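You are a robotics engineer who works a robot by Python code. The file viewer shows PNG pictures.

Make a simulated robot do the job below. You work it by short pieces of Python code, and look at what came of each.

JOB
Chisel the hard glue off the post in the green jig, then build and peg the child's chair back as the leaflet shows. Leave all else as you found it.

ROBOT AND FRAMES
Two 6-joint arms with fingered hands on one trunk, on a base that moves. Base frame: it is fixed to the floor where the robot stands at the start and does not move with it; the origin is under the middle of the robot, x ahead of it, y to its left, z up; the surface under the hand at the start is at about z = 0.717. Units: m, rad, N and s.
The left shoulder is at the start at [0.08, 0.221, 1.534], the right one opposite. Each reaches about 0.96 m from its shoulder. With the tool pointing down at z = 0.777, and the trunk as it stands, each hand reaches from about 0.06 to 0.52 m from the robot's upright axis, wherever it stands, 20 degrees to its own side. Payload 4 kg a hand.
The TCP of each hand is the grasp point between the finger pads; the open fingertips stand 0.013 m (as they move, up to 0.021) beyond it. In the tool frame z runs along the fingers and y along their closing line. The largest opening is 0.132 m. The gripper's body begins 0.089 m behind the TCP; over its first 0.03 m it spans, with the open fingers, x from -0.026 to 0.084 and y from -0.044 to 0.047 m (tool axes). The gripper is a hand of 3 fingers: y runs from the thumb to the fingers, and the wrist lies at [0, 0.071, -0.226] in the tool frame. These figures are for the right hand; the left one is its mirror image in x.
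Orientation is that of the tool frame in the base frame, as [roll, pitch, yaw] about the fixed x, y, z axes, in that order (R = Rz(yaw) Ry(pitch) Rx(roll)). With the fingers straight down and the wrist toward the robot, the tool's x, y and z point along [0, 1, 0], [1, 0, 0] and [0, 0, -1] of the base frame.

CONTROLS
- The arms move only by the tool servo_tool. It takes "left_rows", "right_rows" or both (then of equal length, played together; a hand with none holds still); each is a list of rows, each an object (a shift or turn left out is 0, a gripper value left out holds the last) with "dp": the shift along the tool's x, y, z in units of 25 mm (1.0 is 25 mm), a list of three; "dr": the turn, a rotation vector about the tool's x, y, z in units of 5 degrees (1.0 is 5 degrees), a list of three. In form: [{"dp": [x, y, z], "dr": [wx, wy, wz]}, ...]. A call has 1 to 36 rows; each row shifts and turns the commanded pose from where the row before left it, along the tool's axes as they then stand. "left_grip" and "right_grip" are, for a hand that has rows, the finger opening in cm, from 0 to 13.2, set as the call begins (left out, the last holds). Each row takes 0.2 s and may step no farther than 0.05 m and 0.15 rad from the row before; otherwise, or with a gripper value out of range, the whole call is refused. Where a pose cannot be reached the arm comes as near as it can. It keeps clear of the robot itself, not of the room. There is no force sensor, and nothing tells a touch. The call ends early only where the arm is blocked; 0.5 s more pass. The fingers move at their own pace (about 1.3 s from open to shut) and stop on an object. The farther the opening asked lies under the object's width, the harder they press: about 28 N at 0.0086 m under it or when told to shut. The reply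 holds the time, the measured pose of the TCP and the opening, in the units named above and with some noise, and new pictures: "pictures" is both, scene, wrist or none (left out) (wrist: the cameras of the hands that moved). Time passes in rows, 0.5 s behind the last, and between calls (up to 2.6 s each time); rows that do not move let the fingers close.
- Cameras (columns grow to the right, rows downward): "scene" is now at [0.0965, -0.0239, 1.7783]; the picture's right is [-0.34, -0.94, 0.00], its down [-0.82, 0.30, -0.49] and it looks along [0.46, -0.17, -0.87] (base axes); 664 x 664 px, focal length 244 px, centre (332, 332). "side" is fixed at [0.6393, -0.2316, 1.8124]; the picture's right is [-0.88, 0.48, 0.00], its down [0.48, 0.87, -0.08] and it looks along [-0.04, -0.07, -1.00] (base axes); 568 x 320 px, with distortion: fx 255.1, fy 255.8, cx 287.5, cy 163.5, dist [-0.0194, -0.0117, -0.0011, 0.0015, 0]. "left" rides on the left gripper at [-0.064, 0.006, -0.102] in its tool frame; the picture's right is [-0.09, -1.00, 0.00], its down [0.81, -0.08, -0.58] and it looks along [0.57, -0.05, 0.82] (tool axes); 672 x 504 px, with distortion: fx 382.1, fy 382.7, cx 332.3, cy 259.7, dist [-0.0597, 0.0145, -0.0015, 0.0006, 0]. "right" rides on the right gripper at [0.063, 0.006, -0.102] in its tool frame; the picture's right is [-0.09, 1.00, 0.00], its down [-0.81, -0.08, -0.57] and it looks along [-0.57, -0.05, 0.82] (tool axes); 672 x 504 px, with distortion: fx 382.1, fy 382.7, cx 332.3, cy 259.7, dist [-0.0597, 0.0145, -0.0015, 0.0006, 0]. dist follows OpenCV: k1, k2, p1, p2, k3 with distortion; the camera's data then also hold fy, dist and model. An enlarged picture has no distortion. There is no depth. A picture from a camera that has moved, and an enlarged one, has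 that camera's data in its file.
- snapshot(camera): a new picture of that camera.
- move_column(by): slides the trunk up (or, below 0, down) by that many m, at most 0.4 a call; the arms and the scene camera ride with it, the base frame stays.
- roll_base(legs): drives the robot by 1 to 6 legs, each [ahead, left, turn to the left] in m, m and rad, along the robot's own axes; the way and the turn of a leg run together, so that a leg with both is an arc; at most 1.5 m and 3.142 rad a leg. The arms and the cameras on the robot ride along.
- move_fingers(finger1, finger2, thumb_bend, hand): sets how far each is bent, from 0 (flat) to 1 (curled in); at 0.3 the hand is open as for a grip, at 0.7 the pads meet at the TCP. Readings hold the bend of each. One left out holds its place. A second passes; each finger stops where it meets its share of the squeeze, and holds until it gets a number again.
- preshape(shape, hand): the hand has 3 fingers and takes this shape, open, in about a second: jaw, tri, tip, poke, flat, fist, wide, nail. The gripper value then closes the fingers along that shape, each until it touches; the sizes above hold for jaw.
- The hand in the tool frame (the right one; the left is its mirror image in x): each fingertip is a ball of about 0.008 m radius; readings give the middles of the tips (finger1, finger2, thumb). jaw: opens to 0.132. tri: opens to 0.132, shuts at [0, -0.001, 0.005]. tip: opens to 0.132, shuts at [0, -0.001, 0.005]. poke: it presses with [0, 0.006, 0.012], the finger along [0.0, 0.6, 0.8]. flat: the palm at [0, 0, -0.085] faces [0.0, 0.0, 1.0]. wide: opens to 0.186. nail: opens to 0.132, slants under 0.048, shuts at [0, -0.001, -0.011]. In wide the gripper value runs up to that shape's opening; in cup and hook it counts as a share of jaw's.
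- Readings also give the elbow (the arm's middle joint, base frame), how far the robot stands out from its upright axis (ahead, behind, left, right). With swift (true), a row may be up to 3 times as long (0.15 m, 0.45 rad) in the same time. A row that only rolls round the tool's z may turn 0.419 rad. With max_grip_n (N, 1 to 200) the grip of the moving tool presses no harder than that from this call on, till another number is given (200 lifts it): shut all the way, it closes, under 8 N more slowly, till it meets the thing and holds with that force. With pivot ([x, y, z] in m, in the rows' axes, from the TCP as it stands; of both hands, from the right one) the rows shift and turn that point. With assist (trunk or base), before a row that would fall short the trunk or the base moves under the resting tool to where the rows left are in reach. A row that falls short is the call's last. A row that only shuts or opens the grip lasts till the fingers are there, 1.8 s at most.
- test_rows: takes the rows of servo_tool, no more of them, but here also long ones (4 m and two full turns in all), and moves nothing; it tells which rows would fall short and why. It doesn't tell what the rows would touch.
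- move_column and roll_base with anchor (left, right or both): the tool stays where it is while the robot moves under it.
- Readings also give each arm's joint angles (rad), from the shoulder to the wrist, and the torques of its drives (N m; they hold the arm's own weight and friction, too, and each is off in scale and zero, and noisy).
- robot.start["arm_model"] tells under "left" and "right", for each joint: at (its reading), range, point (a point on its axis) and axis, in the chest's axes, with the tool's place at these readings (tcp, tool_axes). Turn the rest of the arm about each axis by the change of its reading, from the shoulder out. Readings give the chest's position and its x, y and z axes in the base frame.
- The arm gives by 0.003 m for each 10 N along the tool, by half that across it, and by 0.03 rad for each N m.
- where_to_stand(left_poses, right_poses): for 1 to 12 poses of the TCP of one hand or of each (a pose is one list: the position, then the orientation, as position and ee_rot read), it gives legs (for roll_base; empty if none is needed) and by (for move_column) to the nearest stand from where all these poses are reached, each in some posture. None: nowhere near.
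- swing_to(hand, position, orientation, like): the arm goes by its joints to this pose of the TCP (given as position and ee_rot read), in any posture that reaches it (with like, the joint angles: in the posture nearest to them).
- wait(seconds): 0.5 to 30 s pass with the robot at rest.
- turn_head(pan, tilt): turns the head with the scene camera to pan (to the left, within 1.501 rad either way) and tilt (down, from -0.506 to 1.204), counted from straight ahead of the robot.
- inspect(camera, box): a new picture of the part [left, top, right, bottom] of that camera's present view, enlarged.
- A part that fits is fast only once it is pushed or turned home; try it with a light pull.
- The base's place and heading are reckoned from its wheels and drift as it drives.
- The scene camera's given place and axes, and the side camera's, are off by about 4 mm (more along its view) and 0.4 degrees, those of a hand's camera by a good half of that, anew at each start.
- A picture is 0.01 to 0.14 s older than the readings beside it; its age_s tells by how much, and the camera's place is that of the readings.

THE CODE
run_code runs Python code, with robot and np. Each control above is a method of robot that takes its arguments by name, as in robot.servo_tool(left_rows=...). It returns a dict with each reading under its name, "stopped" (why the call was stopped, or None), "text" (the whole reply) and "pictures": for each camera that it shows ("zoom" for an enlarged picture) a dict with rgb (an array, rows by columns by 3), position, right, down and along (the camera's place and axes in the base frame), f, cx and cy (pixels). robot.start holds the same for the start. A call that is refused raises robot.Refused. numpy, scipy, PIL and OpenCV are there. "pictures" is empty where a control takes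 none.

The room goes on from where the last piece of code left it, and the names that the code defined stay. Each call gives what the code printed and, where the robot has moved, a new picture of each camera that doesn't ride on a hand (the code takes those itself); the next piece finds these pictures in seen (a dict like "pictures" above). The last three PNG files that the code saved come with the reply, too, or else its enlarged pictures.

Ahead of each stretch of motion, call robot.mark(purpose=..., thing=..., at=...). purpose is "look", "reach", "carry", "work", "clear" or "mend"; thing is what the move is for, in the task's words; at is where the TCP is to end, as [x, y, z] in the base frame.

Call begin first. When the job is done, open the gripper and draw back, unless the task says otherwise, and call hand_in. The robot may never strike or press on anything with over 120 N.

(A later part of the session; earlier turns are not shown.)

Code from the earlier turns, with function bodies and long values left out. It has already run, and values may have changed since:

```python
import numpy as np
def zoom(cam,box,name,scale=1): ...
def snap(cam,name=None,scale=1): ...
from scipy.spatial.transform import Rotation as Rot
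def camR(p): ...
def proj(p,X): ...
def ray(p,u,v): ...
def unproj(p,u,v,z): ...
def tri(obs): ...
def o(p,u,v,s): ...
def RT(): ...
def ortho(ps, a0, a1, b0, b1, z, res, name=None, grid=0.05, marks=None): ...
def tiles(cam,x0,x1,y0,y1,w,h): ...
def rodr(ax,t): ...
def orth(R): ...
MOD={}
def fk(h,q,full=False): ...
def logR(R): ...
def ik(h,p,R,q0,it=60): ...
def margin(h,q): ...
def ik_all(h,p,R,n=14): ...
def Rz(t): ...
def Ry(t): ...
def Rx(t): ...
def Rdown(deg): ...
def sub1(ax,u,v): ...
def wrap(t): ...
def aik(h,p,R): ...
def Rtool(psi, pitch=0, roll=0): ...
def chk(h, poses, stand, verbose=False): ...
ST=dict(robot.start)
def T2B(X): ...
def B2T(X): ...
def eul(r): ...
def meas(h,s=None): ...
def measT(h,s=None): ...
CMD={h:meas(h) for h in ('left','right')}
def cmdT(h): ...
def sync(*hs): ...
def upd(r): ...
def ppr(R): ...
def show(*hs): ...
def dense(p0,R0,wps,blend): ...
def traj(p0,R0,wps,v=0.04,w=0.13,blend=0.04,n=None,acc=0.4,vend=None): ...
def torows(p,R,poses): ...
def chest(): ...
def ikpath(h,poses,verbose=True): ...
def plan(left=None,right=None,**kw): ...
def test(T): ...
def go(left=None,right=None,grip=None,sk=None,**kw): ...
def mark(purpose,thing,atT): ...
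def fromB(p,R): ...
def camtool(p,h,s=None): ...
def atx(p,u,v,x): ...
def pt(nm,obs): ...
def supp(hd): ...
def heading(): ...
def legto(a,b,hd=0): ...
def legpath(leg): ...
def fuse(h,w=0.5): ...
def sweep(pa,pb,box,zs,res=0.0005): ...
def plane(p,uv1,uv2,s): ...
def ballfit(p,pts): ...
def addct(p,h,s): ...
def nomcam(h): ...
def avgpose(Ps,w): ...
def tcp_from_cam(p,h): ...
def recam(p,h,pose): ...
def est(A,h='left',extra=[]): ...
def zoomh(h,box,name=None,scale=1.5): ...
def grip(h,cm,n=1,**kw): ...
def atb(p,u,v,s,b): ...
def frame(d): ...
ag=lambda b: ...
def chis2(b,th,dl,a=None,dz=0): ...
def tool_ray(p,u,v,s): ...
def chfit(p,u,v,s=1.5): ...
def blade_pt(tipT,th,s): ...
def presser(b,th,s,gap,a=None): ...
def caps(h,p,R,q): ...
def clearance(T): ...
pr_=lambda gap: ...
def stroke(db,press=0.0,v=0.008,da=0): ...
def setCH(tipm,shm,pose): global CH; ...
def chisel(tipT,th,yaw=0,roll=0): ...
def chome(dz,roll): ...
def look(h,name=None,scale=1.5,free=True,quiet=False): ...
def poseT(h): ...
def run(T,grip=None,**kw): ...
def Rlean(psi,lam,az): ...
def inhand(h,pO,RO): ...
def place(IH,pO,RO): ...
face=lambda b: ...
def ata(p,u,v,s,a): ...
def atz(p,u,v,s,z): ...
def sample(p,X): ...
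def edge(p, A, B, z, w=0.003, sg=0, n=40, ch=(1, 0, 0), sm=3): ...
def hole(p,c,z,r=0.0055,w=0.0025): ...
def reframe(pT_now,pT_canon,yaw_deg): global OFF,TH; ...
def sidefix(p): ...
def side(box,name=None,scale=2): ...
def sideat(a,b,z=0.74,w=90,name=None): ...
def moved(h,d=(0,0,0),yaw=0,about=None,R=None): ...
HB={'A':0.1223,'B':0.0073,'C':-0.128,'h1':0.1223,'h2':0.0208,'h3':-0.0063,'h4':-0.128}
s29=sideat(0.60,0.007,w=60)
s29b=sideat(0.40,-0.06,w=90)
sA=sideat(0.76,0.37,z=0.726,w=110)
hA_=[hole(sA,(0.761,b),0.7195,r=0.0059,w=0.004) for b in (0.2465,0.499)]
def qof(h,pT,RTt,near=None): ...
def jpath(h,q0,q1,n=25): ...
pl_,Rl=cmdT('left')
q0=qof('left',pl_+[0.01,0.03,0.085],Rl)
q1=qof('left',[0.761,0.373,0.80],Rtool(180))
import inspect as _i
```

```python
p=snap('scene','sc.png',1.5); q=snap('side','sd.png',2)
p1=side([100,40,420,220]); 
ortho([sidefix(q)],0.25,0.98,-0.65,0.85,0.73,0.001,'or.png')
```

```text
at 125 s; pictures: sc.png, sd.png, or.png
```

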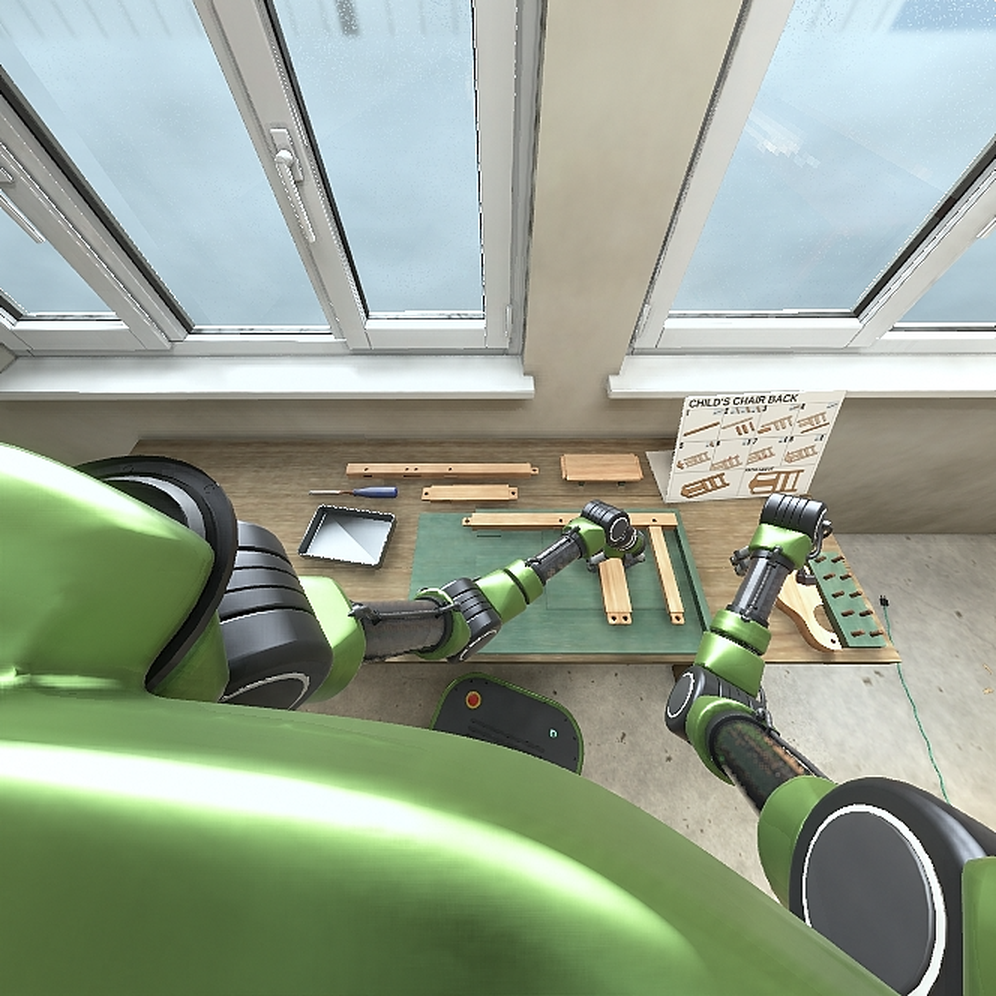

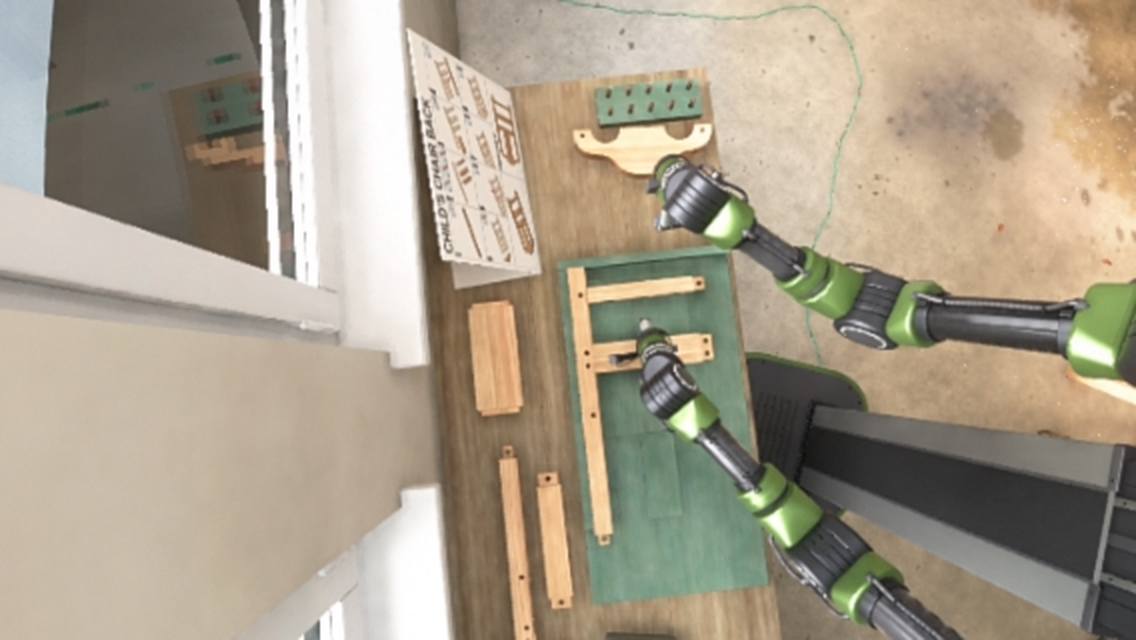

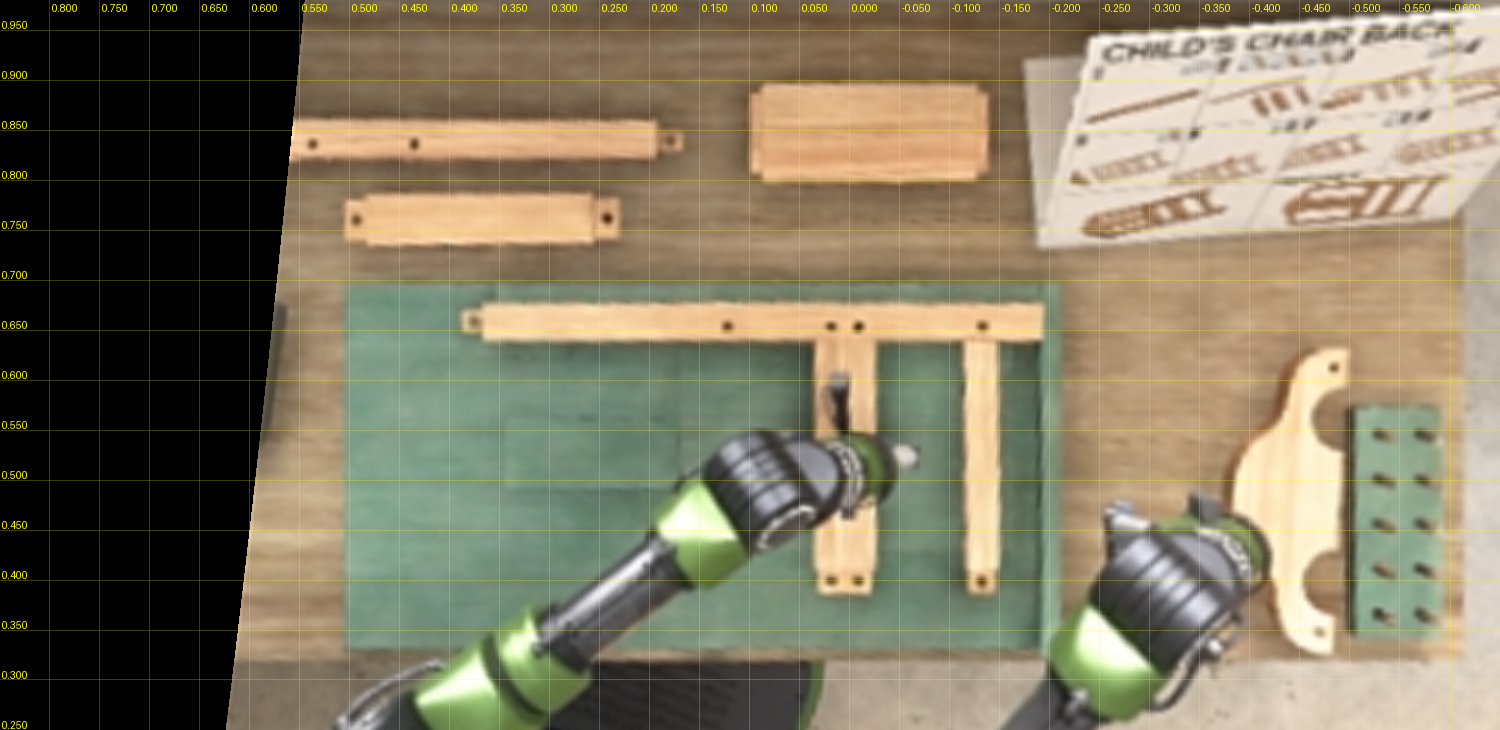

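```python
z1=zoom('scene',[270,290,370,350],'z1.png',1.5)
z2=zoom('scene',[360,285,450,340],'z2.png',1.5)
z3=zoom('scene',[435,255,570,340],'z3.png',2)
```

```text
at 125 s; pictures: z1.png, z2.png, z3.png
```

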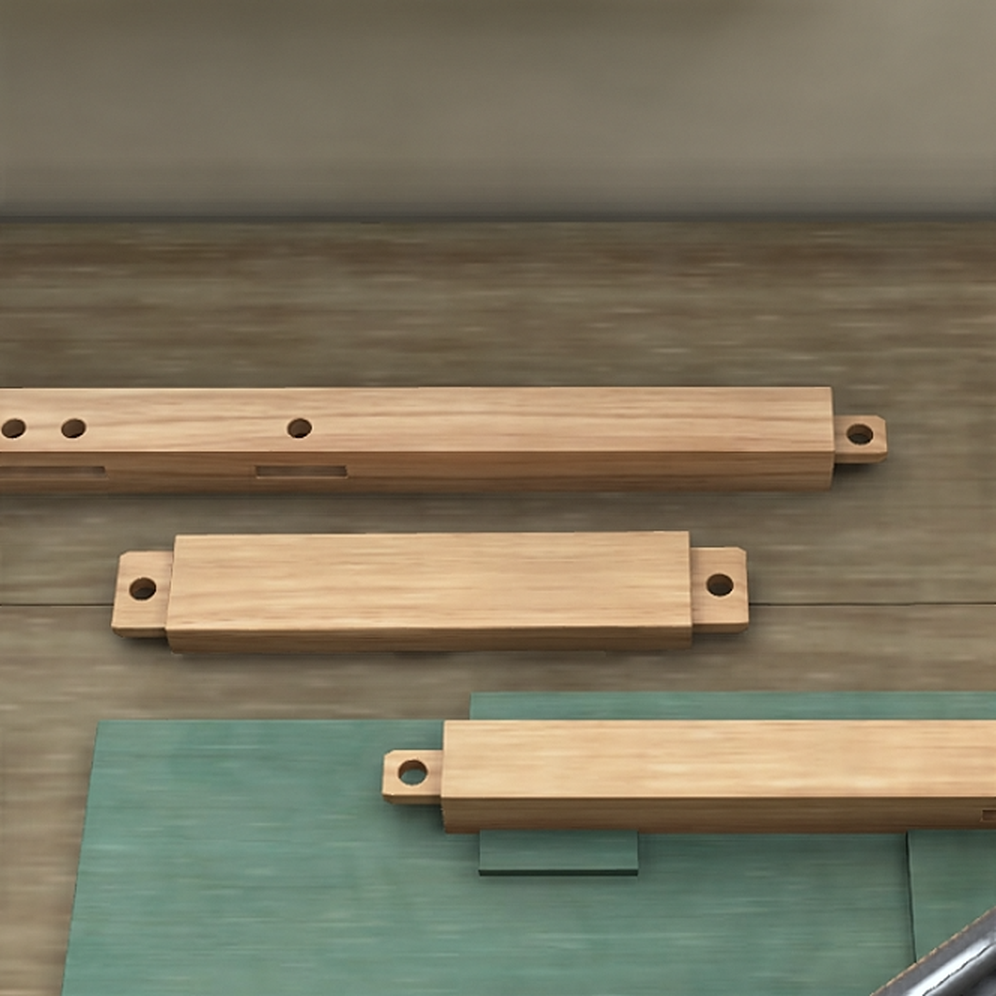

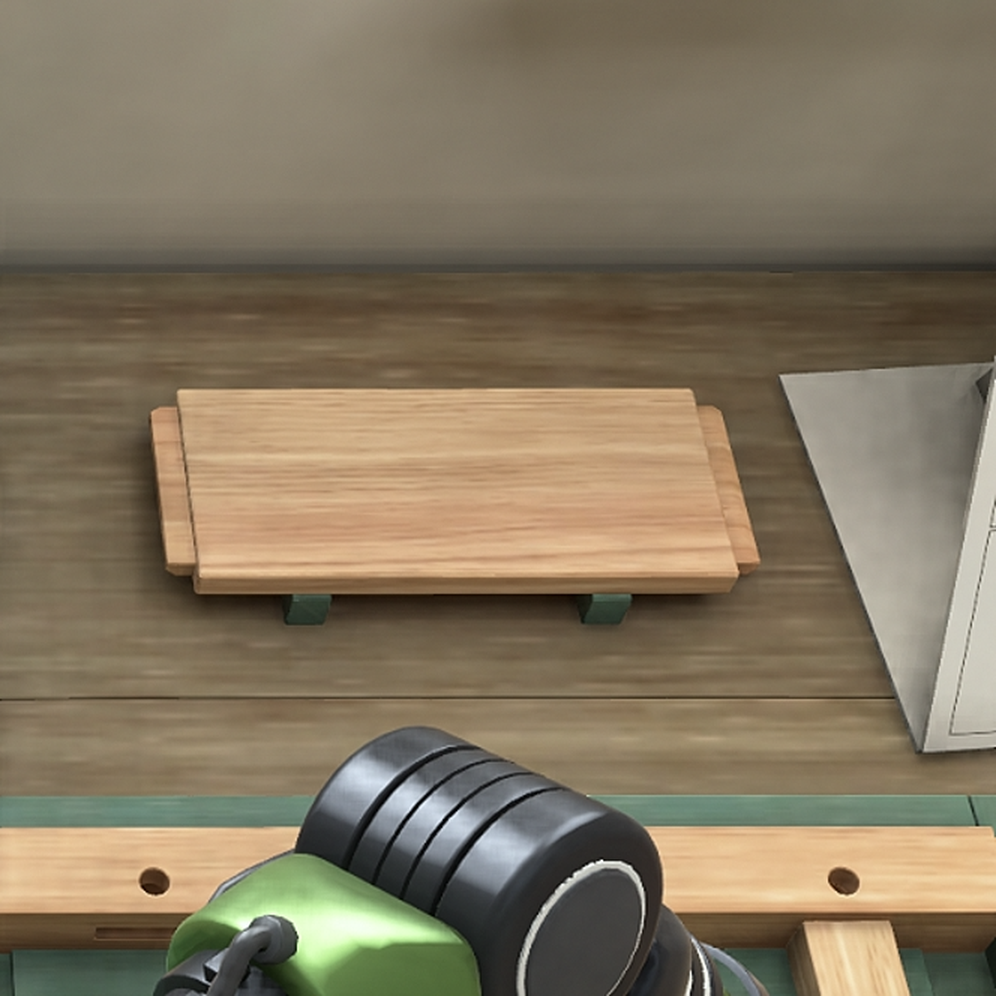

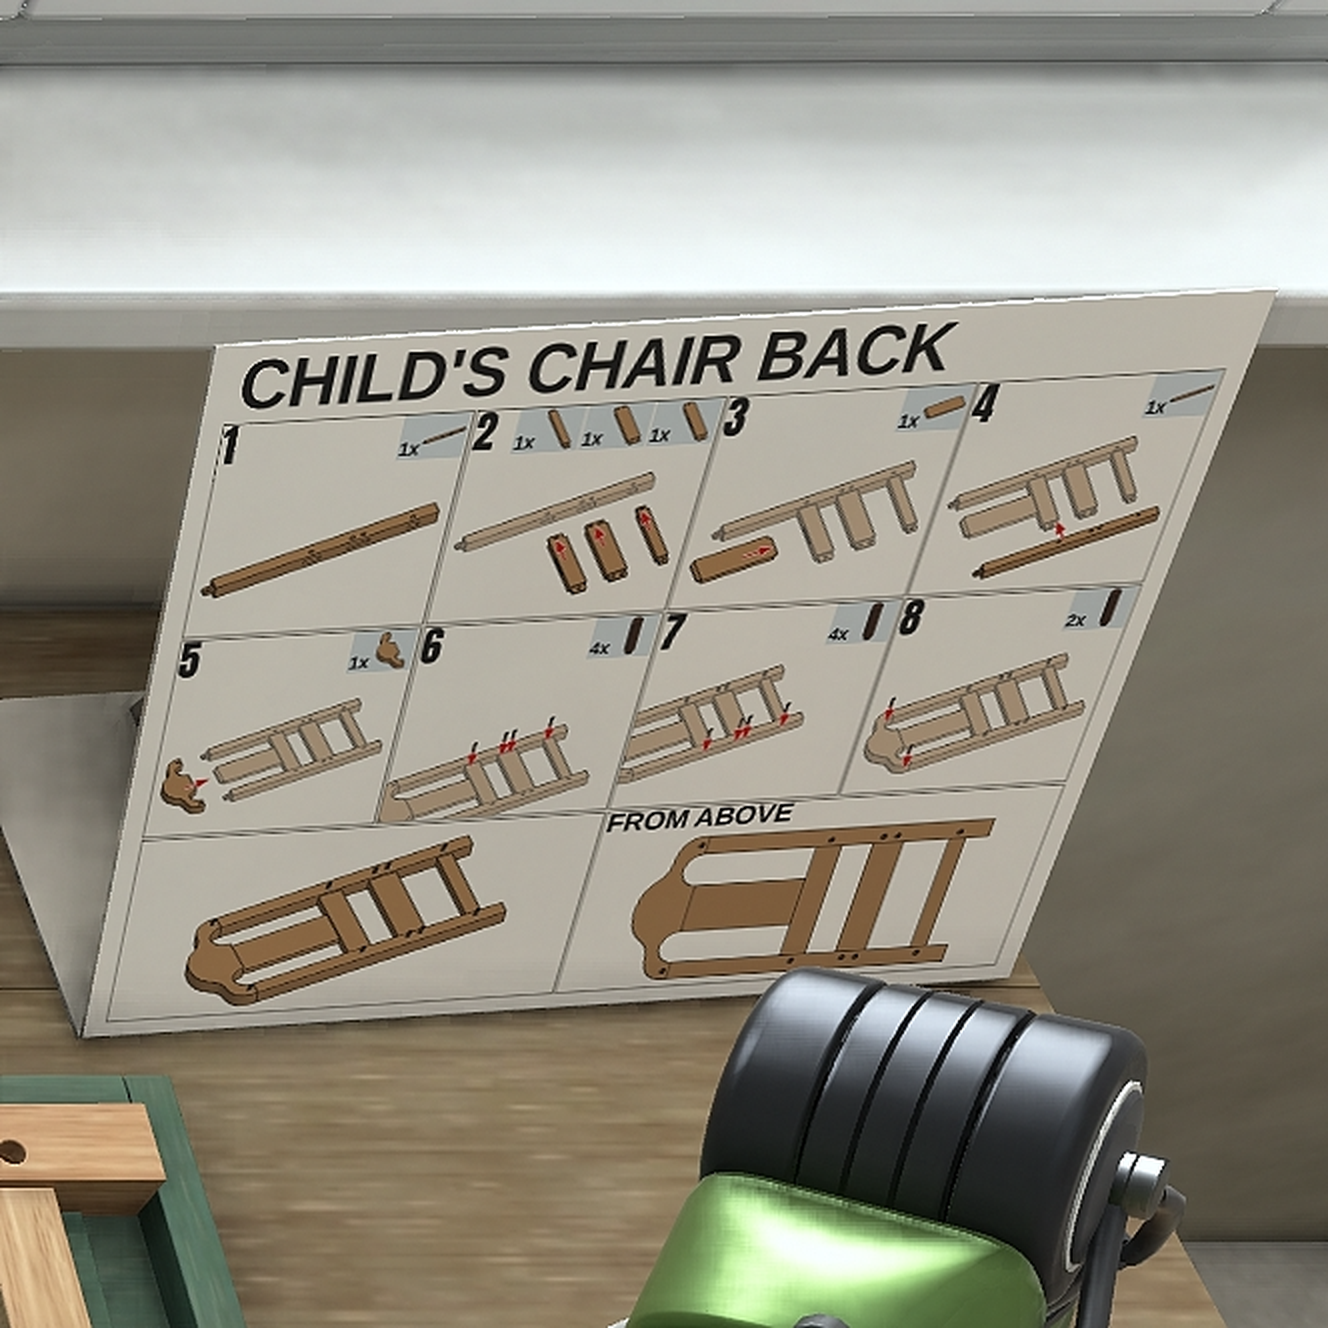

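```python
mark('clear','wide rail',[0.54,0.037,0.823])
p0,R0=cmdT('left')
go(left=[(p0+[0,0,0.035],R0),(p0+[0.01,0.03,0.085],R0)],v=0.16)
pA=np.array([0.761,0.373,0.80]); RA=Rtool(180.4)
q1=qof('left',pA,RA); print(q1)
mark('reach','rail with the splat mortise',[0.76,0.373,0.7207])
pb=T2B(pA); e=Rot.from_matrix(RT()@RA).as_euler('xyz')
like=[float(x) for x in np.insert(q1,2,0.0)]
r=upd(robot.swing_to(hand='left',position=[float(x) for x in pb],orientation=[float(x) for x in e],like=like)); print(r['text'][:600])
CMD['left']=(pb,RT()@RA); show()
pl=look('left','l.png')
```

```text
[ 0.1225  0.2697  1.4698 -0.1708 -1.0608 -2.8778]
t: 131.9
left_position: [0.8497, 0.0482, 0.7996]
left_ee_rot: [-3.139, -0.003, -1.964]
left_width: 0.0711
left_shape: jaw
left_bend: [0.49, 0.49, 0.48]
left_fingertips: [[-0.0121, 0.0439, 0.0048], [0.012, 0.0435, 0.0047], [0.0005, -0.0448, 0.0039]]
left_joint angles: [0.126, 0.26, 0.0, 1.487, -0.168, -1.063, -2.88]
left_joint torques: [-0.17, 10.23, 0.78, 10.7, -0.18, 0.28, 0.14]
left_elbow: [0.5065, 0.2791, 1.0051]
right_position: [0.3388, -0.4317, 0.8499]
right_ee_rot: [3.136, -0.002, 2.821]
right_width: 0.0413
right_shape: jaw
right_bend: [0.57, 0.57, 0.57]
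right_fingertips: [[0.0115, 0.029
left T [0.7616 0.3741 0.7996] [-179.38    0.17    0.15] w 0.0711 dev mm [ 0.6  1.1 -0.4] deg [-0.17 -0.15  0.22] q [ 0.13  0.26  1.49 -0.17 -1.06 -2.88]
right T [ 0.4805 -0.268   0.8499] [94.78  0.11 -0.32] w 0.0413 dev mm [ 0.4  1.8 -0.2] deg [ 0.13  0.04 -0.07] q [ 0.23  0.28  1.6  -0.53 -1.44 -2.28]
 t 131.9 chestT [0.0762 0.2977 1.3572] hd -19.59
  left at [0.7616 0.3738 0.7993] [-179.43    0.2     0.11] dev mm [ 0.6  0.8 -0.7] deg [-0.2  -0.11  0.17] tq [-0.17 10.23 10.7  -0.18  0.28  0.14] w 0.0711
at 132 s; pictures: scene, side, l.png
```

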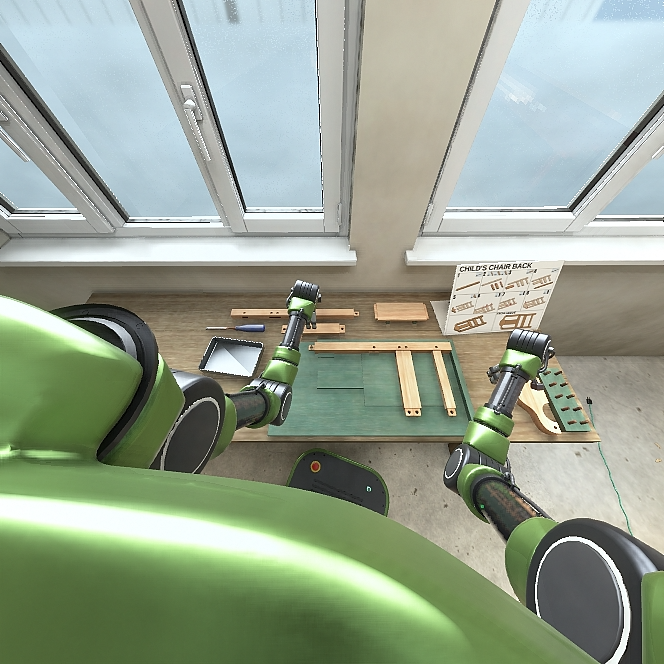

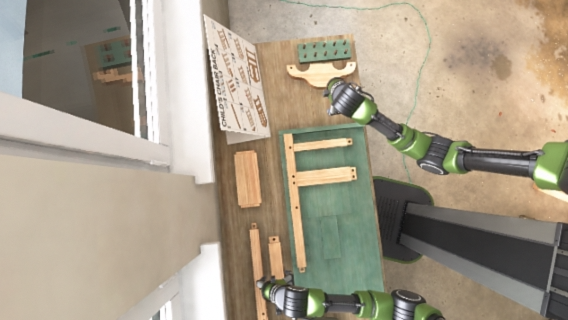

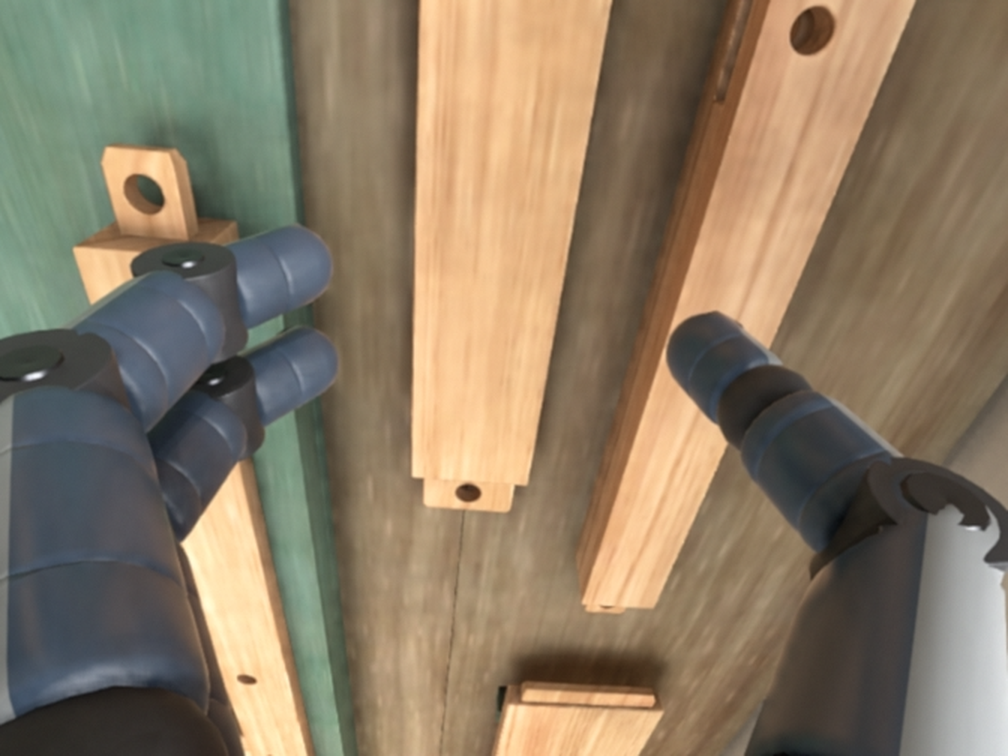

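```python
ortho([pl],0.62,0.88,0.2,0.48,0.726,0.0003,'or.png',grid=0.02)
print(edge(pl,(0.7354,0.27),(0.7345,0.44),0.726), edge(pl,(0.7853,0.27),(0.7842,0.44),0.726))
print(edge(pl,(0.74,0.259),(0.78,0.259),0.726,w=0.004))
print('post2',edge(pl,(0.8205,0.22),(0.8205,0.42),0.737,w=0.003),edge(pl,(0.8565,0.22),(0.8565,0.42),0.737,w=0.003))
print(hole(pl,(0.7605,0.246),0.720,r=0.005,w=0.003))
print(hole(pl,(0.6565,0.379),0.737,r=0.005,w=0.003))
```

```text
(array([0.7356, 0.27  ]), array([0.7346, 0.44  ]), 90.33, 39) (array([0.7846, 0.27  ]), array([0.7838, 0.44  ]), 90.26, 39)
(array([0.74  , 0.2618]), array([0.78 , 0.262]), 0.33, 29)
post2 (array([0.8192, 0.22  ]), array([0.8201, 0.42  ]), 89.75, 36) (array([0.8551, 0.22  ]), array([0.856, 0.42 ]), 89.76, 32)
(array([0.7601, 0.2495]), 0.0056, 45)
(array([0.6577, 0.3764]), 0.0058, 48)
at 132 s; pictures: or.png
```

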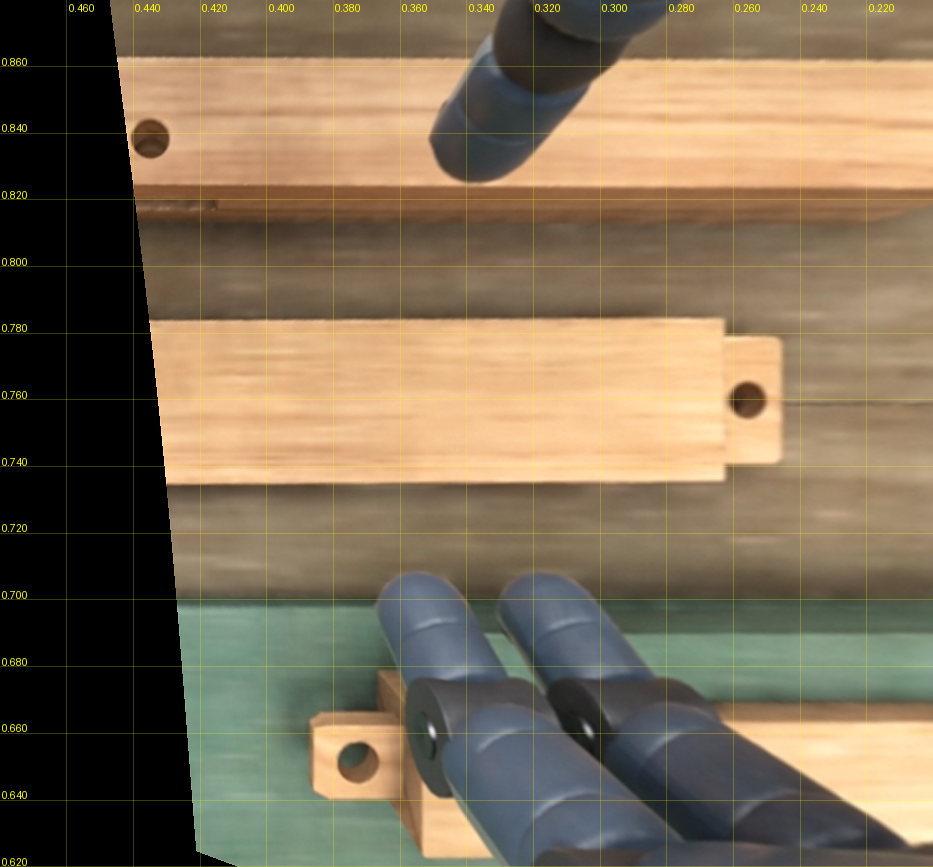

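```python
RA=Rtool(180.3)
go(left=[([0.7593,0.376,0.765],RA),([0.7593,0.376,0.7207],RA)],grip={'left':5.75},v=0.08)
pl=look('left','l.png')
print(edge(pl,(0.7356,0.27),(0.7352,0.34),0.726), edge(pl,(0.7846,0.27),(0.7842,0.34),0.726))
```

```text
left at [0.7591 0.3733 0.7208] [179.99  -0.27   0.01] dev mm [-0.2 -2.7  0.1] deg [ 0.27 -0.01 -0.31] tq [-0.39 10.52 10.3  -0.23  0.39  0.12] w 0.0568
(array([0.7352, 0.27  ]), array([0.7348, 0.34  ]), 90.38, 40) (array([0.7838, 0.27  ]), array([0.7834, 0.34  ]), 90.35, 40)
at 133 s; pictures: scene, side, l.png
```

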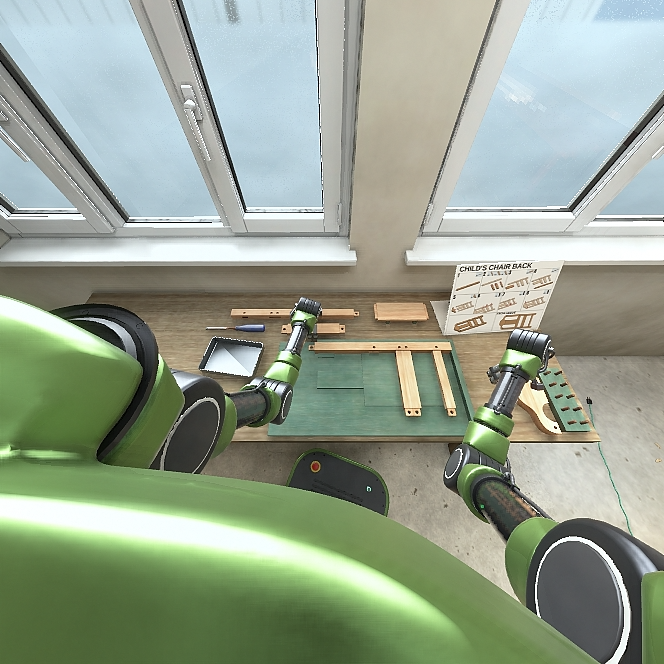

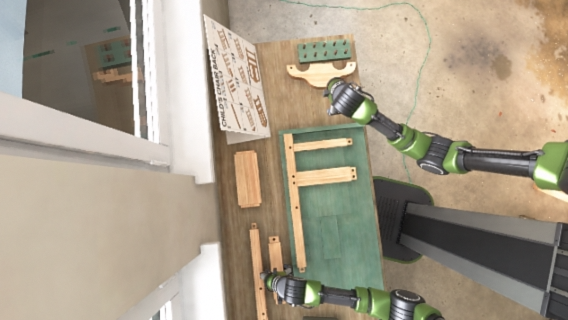

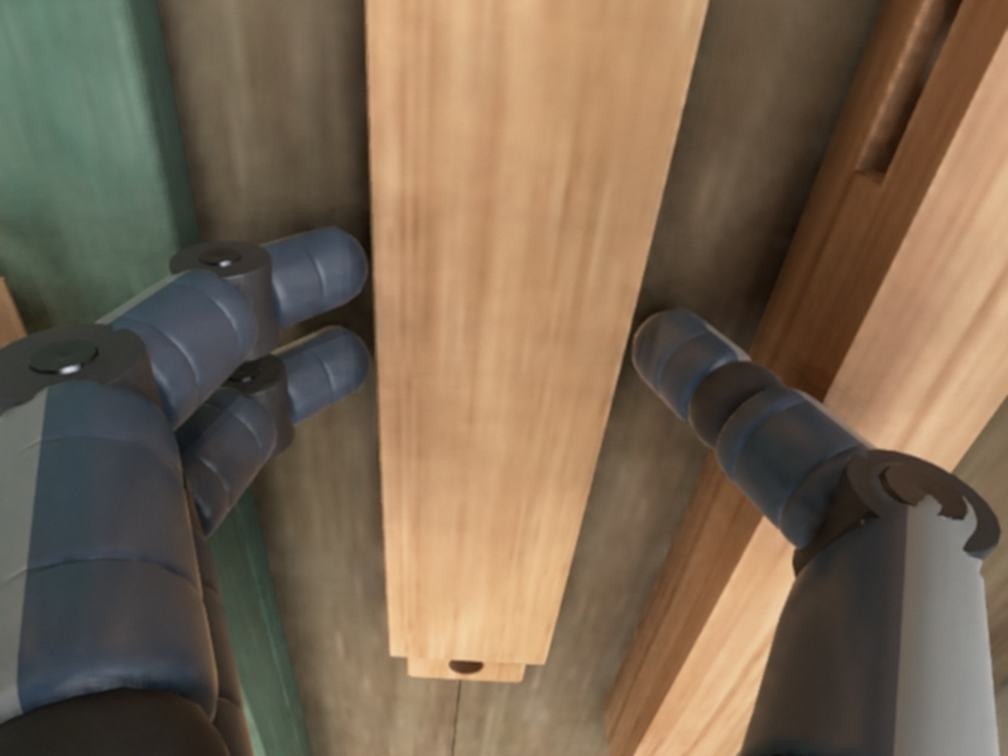

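```python
grip('left',3.8,n=2)
pl=look('left','l0.png',free=False)
print(edge(pl,(0.7356,0.27),(0.7350,0.39),0.726), edge(pl,(0.7846,0.27),(0.7840,0.39),0.726))
print(edge(pl,(0.74,0.262),(0.78,0.262),0.726,w=0.004))
print(ST['left_fingertips'])
```

```text
left at [0.7591 0.3734 0.7204] [180.    -0.27   0.08] dev mm [-0.1 -0.4 -0.3] deg [ 0.04 -0.07 -0.04] tq [-0.53 11.3  10.94 -0.18  0.42  0.09] w 0.0448
(array([0.7345, 0.27  ]), array([0.7341, 0.39  ]), 90.22, 40) (array([0.7837, 0.27  ]), array([0.7833, 0.39  ]), 90.18, 40)
(array([0.74  , 0.2624]), array([0.78  , 0.2588]), -5.12, 27)
[[-0.012, 0.0315, 0.0053], [0.0117, 0.031, 0.0056], [-0.0005, -0.0286, 0.0034]]
at 135 s; pictures: scene, side, l0.png
```

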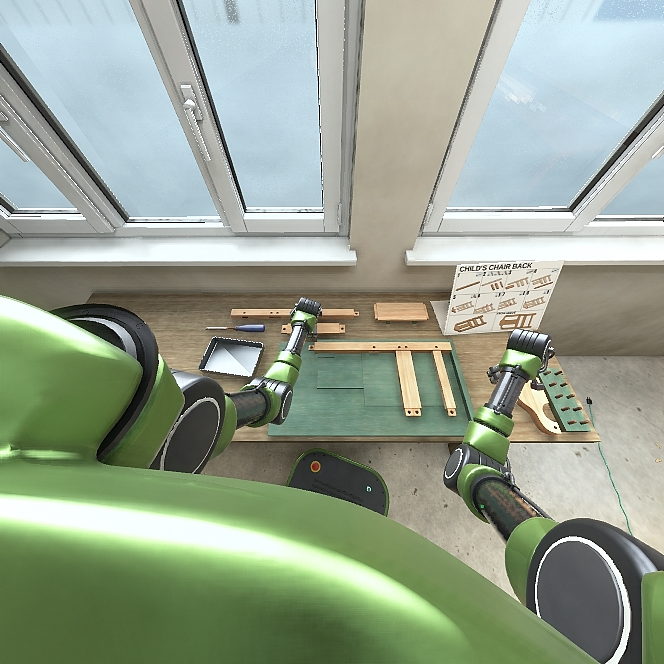

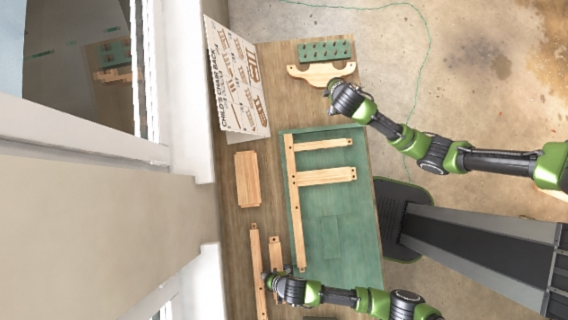

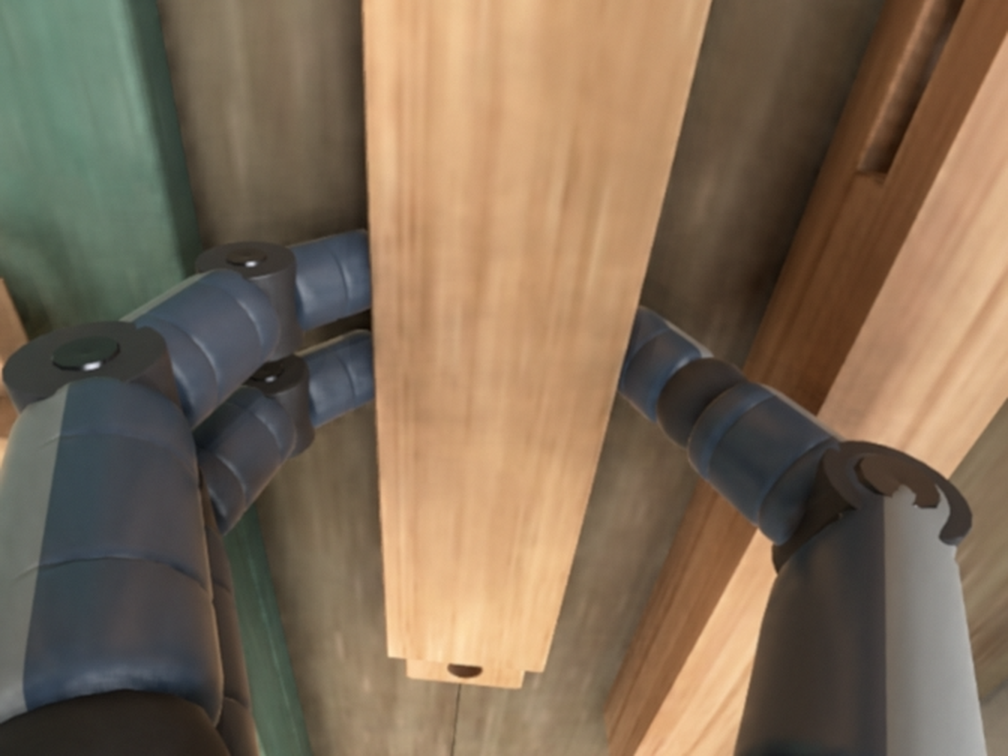

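```python
insA=[([0.49,0.1223,0.78],Rtool(-90)),([0.49,0.1223,0.7385],Rtool(-90)),([0.53,0.1223,0.7385],Rtool(-90))]
def sp_pick(psi): return [([0.847,-0.015,0.735],Rtool(psi)),([0.847,-0.015,0.79],Rtool(psi))]
def sp_put(psi): return [([0.5245,0.28,0.79],Rtool(psi)),([0.5245,0.28,0.737],Rtool(psi)),([0.5245,0.25,0.737],Rtool(psi))]
import itertools
print('b0 hd z | insA  Lpick Lput | Rpick Rput | Lpick0 Lput0 Rpick0 Rput0')
for hd in (-30,-15,0,15):
  a0=0.365-supp(hd)
  for b0 in (-0.05,0.03,0.1,0.17,0.25,0.32,0.4):
    for z in (1.25,1.357):
        S=(a0,b0,hd,z)
        v=[chk('left',insA,S)[0],chk('left',sp_pick(180),S)[0],chk('left',sp_put(180),S)[0],chk('right',sp_pick(180),S)[0],chk('right',sp_put(180),S)[0],chk('left',sp_pick(0),S)[0],chk('left',sp_put(0),S)[0],chk('right',sp_pick(0),S)[0],chk('right',sp_put(0),S)[0]]
        print('%.2f %3d %.2f'%(b0,hd,z),' '.join('%5.2f'%x if x>0 else '  -  ' for x in v))
```

```text
b0 hd z | insA  Lpick Lput | Rpick Rput | Lpick0 Lput0 Rpick0 Rput0
-0.05 -30 1.25   -    0.08  0.26   -     -     -     -     -     -  
-0.05 -30 1.36  0.19  0.13  0.52   -     -     -     -     -     -  
0.03 -30 1.25   -    0.23  0.16   -    0.18   -     -     -     -  
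0.03 -30 1.36   -    0.32  0.25   -     -     -     -     -     -  
0.10 -30 1.25   -    0.35   -     -    0.58   -     -     -     -  
0.10 -30 1.36   -     -     -     -    0.06   -     -     -     -  
0.17 -30 1.25   -    0.31  0.04   -    0.50   -     -     -     -  
0.17 -30 1.36   -     -    0.10   -    0.48   -     -     -     -  
0.25 -30 1.25   -     -    0.19   -    0.36   -     -     -     -  
0.25 -30 1.36   -     -    0.44   -    0.48   -     -     -     -  
0.32 -30 1.25   -     -    0.29   -    0.22   -     -     -     -  
0.32 -30 1.36   -     -    0.54   -    0.31   -     -     -     -  
0.40 -30 1.25   -     -    0.38   -    0.04   -     -     -     -  
0.40 -30 1.36   -     -    0.66   -    0.09   -     -     -     -  
-0.05 -15 1.25   -    0.15  0.26   -     -     -     -     -     -  
-0.05 -15 1.36  0.09  0.18  0.38   -     -     -     -     -     -  
0.03 -15 1.25   -    0.30   -     -    0.57   -     -     -     -  
0.03 -15 1.36   -     -    0.00   -     -     -     -     -     -  
0.10 -15 1.25   -    0.21   -     -    0.57   -     -     -     -  
0.10 -15 1.36   -     -     -     -    0.51   -     -     -     -  
0.17 -15 1.25   -     -    0.16   -    0.54   -     -     -     -  
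0.17 -15 1.36   -     -    0.24   -    0.70   -     -     -     -  
0.25 -15 1.25   -     -    0.30   -    0.42   -     -     -     -  
0.25 -15 1.36   -     -    0.50   -    0.55   -     -     -     -  
0.32 -15 1.25   -     -    0.41   -    0.28   -     -     -     -  
0.32 -15 1.36   -     -    0.66   -    0.38   -     -     -     -  
0.40 -15 1.25   -     -    0.40   -    0.09   -     -     -     -  
0.40 -15 1.36   -     -    0.66   -    0.15   -     -     -     -  
-0.05   0 1.25   -    0.20  0.15  0.24  0.49   -     -     -     -  
-0.05   0 1.36  0.05   -    0.22   -     -     -     -     -     -  
0.03   0 1.25   -    0.18   -    0.18  0.47   -     -     -     -  
0.03   0 1.36   -     -     -     -    0.54   -     -     -     -  
0.10   0 1.25   -     -     -    0.05  0.43   -     -     -     -  
0.10   0 1.36   -     -    0.04  0.03  0.68   -     -     -     -  
0.17   0 1.25   -     -    0.21   -    0.43   -     -     -     -  
0.17   0 1.36   -     -    0.30   -    0.69   -     -     -     -  
0.25   0 1.25   -     -    0.39   -    0.45   -     -     -     -  
0.25   0 1.36   -     -    0.52   -    0.65   -     -     -     -  
0.32   0 1.25   -     -    0.45  0.07  0.36   -     -     -     -  
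0.32   0 1.36   -     -    0.67   -    0.48   -     -     -     -  
0.40   0 1.25   -     -    0.42  0.22  0.12   -     -     -     -  
0.40   0 1.36   -     -    0.68   -    0.19   -     -     -     -  
-0.05  15 1.25   -     -    0.04  0.28  0.48   -     -     -     -  
-0.05  15 1.36  0.10   -    0.09   -    0.28   -     -     -     -  
0.03  15 1.25   -     -     -    0.13  0.41   -     -     -     -  
0.03  15 1.36  0.01   -     -    0.20  0.66   -     -     -    0.04
0.10  15 1.25   -     -     -    0.00  0.39   -     -     -     -  
0.10  15 1.36   -     -    0.03  0.04  0.65   -     -     -     -  
0.17  15 1.25   -     -    0.16   -    0.40   -     -     -     -  
0.17  15 1.36   -     -    0.23   -    0.67   -     -     -     -  
0.25  15 1.25   -     -    0.32   -    0.39   -     -     -     -  
0.25  15 1.36   -     -    0.43  0.03  0.64   -     -     -     -  
0.32  15 1.25   -     -    0.44  0.12  0.28   -     -     -     -  
0.32  15 1.36   -     -    0.57  0.19  0.44   -     -     -     -  
0.40  15 1.25   -     -    0.55  0.27  0.04   -     -     -     -  
0.40  15 1.36   -     -    0.63   -    0.09   -     -     -     -
at 135 s; pictures: none, as the robot has not moved
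```

```python
for hd in (-30,-20,-10,0):
  a0=0.362-supp(hd)
  for b0 in (-0.08,-0.04,0.0,0.04,0.08,0.12):
    row=[]
    for z in (1.30,1.357,1.42,1.48):
        S=(a0,b0,hd,z)
        v=[chk('left',insA,S)[0],chk('left',sp_pick(180),S)[0]]
        row.append(' '.join('%5.2f'%x if x>0 else '  -  ' for x in v))
    print('%5.2f %3d'%(b0,hd),' | '.join(row))
chk('left',insA+sp_pick(180),(0.362-supp(-20),-0.02,-20,1.357),True)
zoom('scene',[380,400,620,560],'z1.png',1.5)
print(MOD['left']['rng'],ST['trunk travel left (down, up)'])
```

```text
-0.08 -30  0.14  0.04 |  0.27  0.06 |  0.40  0.09 |  0.54   -  
-0.04 -30  0.03  0.12 |  0.16  0.16 |  0.30   -   |  0.44   -  
 0.00 -30   -    0.20 |  0.06  0.25 |  0.21   -   |  0.34   -  
 0.04 -30   -    0.28 |   -    0.26 |  0.12   -   |  0.26   -  
 0.08 -30   -    0.36 |   -    0.09 |  0.05   -   |  0.20   -  
 0.12 -30   -    0.28 |   -     -   |   -     -   |  0.15   -  
-0.08 -20  0.06  0.10 |  0.19  0.13 |  0.33   -   |  0.46   -  
-0.04 -20   -    0.18 |  0.10  0.22 |  0.24   -   |  0.38   -  
 0.00 -20   -    0.26 |  0.01  0.11 |  0.16   -   |  0.30   -  
 0.04 -20   -    0.33 |   -     -   |  0.09   -   |  0.23   -  
 0.08 -20   -    0.16 |   -     -   |  0.03   -   |  0.18   -  
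 0.12 -20   -     -   |   -     -   |   -     -   |  0.14   -  
-0.08 -10  0.01  0.14 |  0.14  0.11 |  0.28   -   |  0.42   -  
-0.04 -10   -    0.22 |  0.06   -   |  0.20   -   |  0.34   -  
 0.00 -10   -    0.24 |   -     -   |  0.13   -   |  0.27   -  
 0.04 -10   -    0.03 |   -     -   |  0.07   -   |  0.22   -  
 0.08 -10   -     -   |   -     -   |  0.02   -   |  0.17   -  
 0.12 -10   -     -   |   -     -   |   -     -   |  0.14   -  
-0.08   0   -    0.18 |  0.11   -   |  0.25   -   |  0.39   -  
-0.04   0   -    0.16 |  0.03   -   |  0.18   -   |  0.32   -  
 0.00   0   -     -   |   -     -   |  0.11   -   |  0.26   -  
 0.04   0   -     -   |   -     -   |  0.06   -   |  0.21   -  
 0.08   0   -     -   |   -     -   |  0.02   -   |  0.18   -  
 0.12   0   -     -   |   -     -   |   -     -   |  0.16   -  
[-0.04 -0.24  1.99 -0.7  -1.95 -1.38] 0.05
[-0.04 -0.24  1.87 -0.67 -1.86 -1.3 ] 0.15
[ 0.01 -0.15  1.78 -0.68 -1.84 -1.34] 0.17
[ 0.04  0.67  0.64 -0.33 -0.66 -2.64] 0.19
[ 0.04  0.6   0.93 -0.26 -0.87 -2.73] 0.27
[[-1.8675  1.8675]
 [-1.1519  2.1642]
 [ 0.0349  2.5656]
 [-2.8623  2.8623]
 [-2.0071  2.0071]
 [-3.002   3.002 ]] [-0.608, 0.232]
at 135 s; pictures: z1.png
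```

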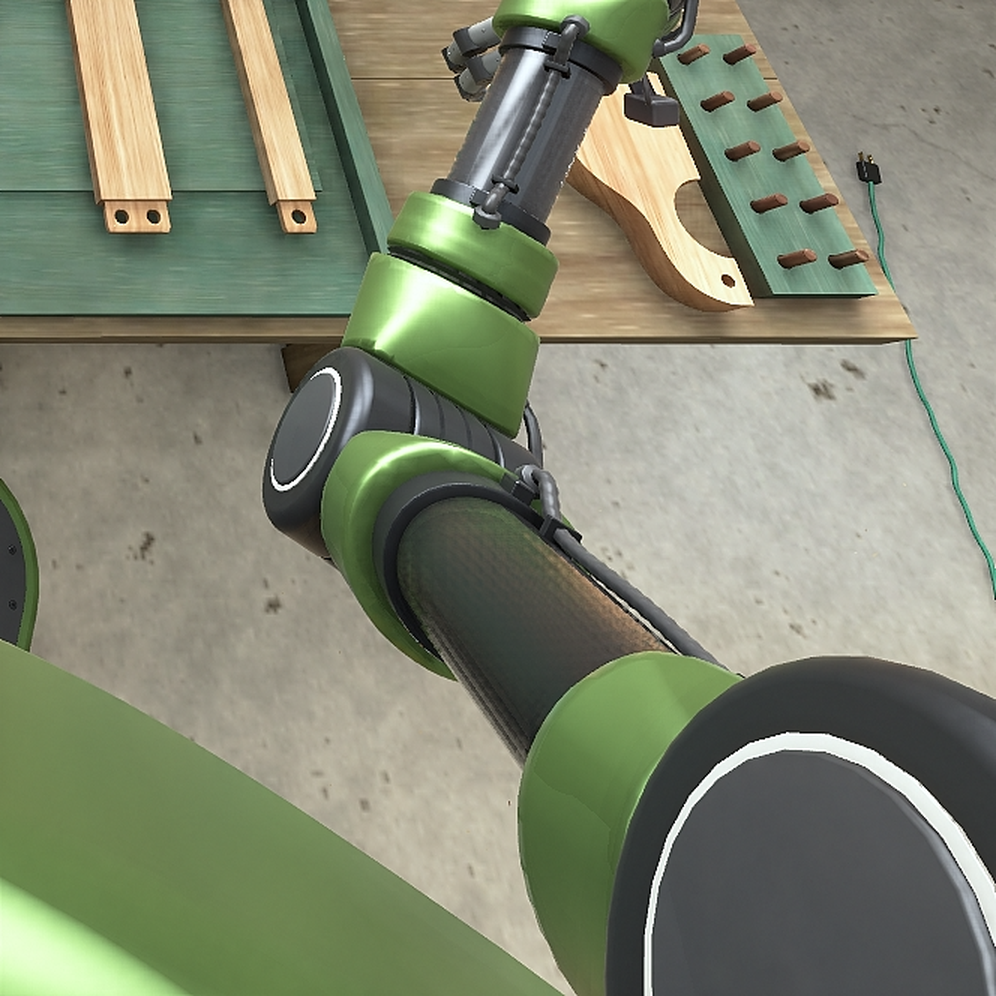

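```python
pz=zoom('scene',[380,400,620,560],'z1.png',1.5)
print('leg foot',atz(pz,300,392,1.5,0.0))
IHA=inhand('left',[0.7589,0.376,0.726],Rz(np.radians(0.2)))
print(IHA[0])
S1=(0.073,-0.05,-20)
leg=legto(*S1); print(leg,legpath(leg))
cT=B2T(ST['chest position']); dT=np.array([S1[0]-0.076,S1[1]-0.299,0])
hov=np.array([0.49,0.1223,0.785])-dT
mark('carry','rail with the splat mortise',[0.49,0.1223,0.7385])
p0,R0=cmdT('left')
T=plan(left=[(p0+[0,0,0.05],R0),(p0+[-0.06,0.02,0.07],Rtool(-165)),(hov,Rtool(-89.6))],v=0.2)
test(T)
```

```text
leg foot [ 0.3444 -0.4202  0.    ]
[-0.0027  0.0001 -0.0056]
[0.11981035476090862, -0.3294571781590645, -0.0006696130265351208] [0.361, 0.361, 0.361, 0.361, 0.361, 0.361, 0.361, 0.361, 0.361, 0.361, 0.361]
   left 14 rows; margins [1.75 0.89 0.54 2.15 0.11 0.17] elbow min 1.42 jump 0.18 end [ 0.06 -0.27  2.02 -0.71 -1.9  -1.46]
  test: every row is in reach
left fingertips at the last pose, as now bent (base frame): [[0.618, 0.22, 0.78], [0.64, 0.211, 0.78], [0.652, 0.271, 0.782]]
at 135 s; pictures: scene, side, z1.png
```

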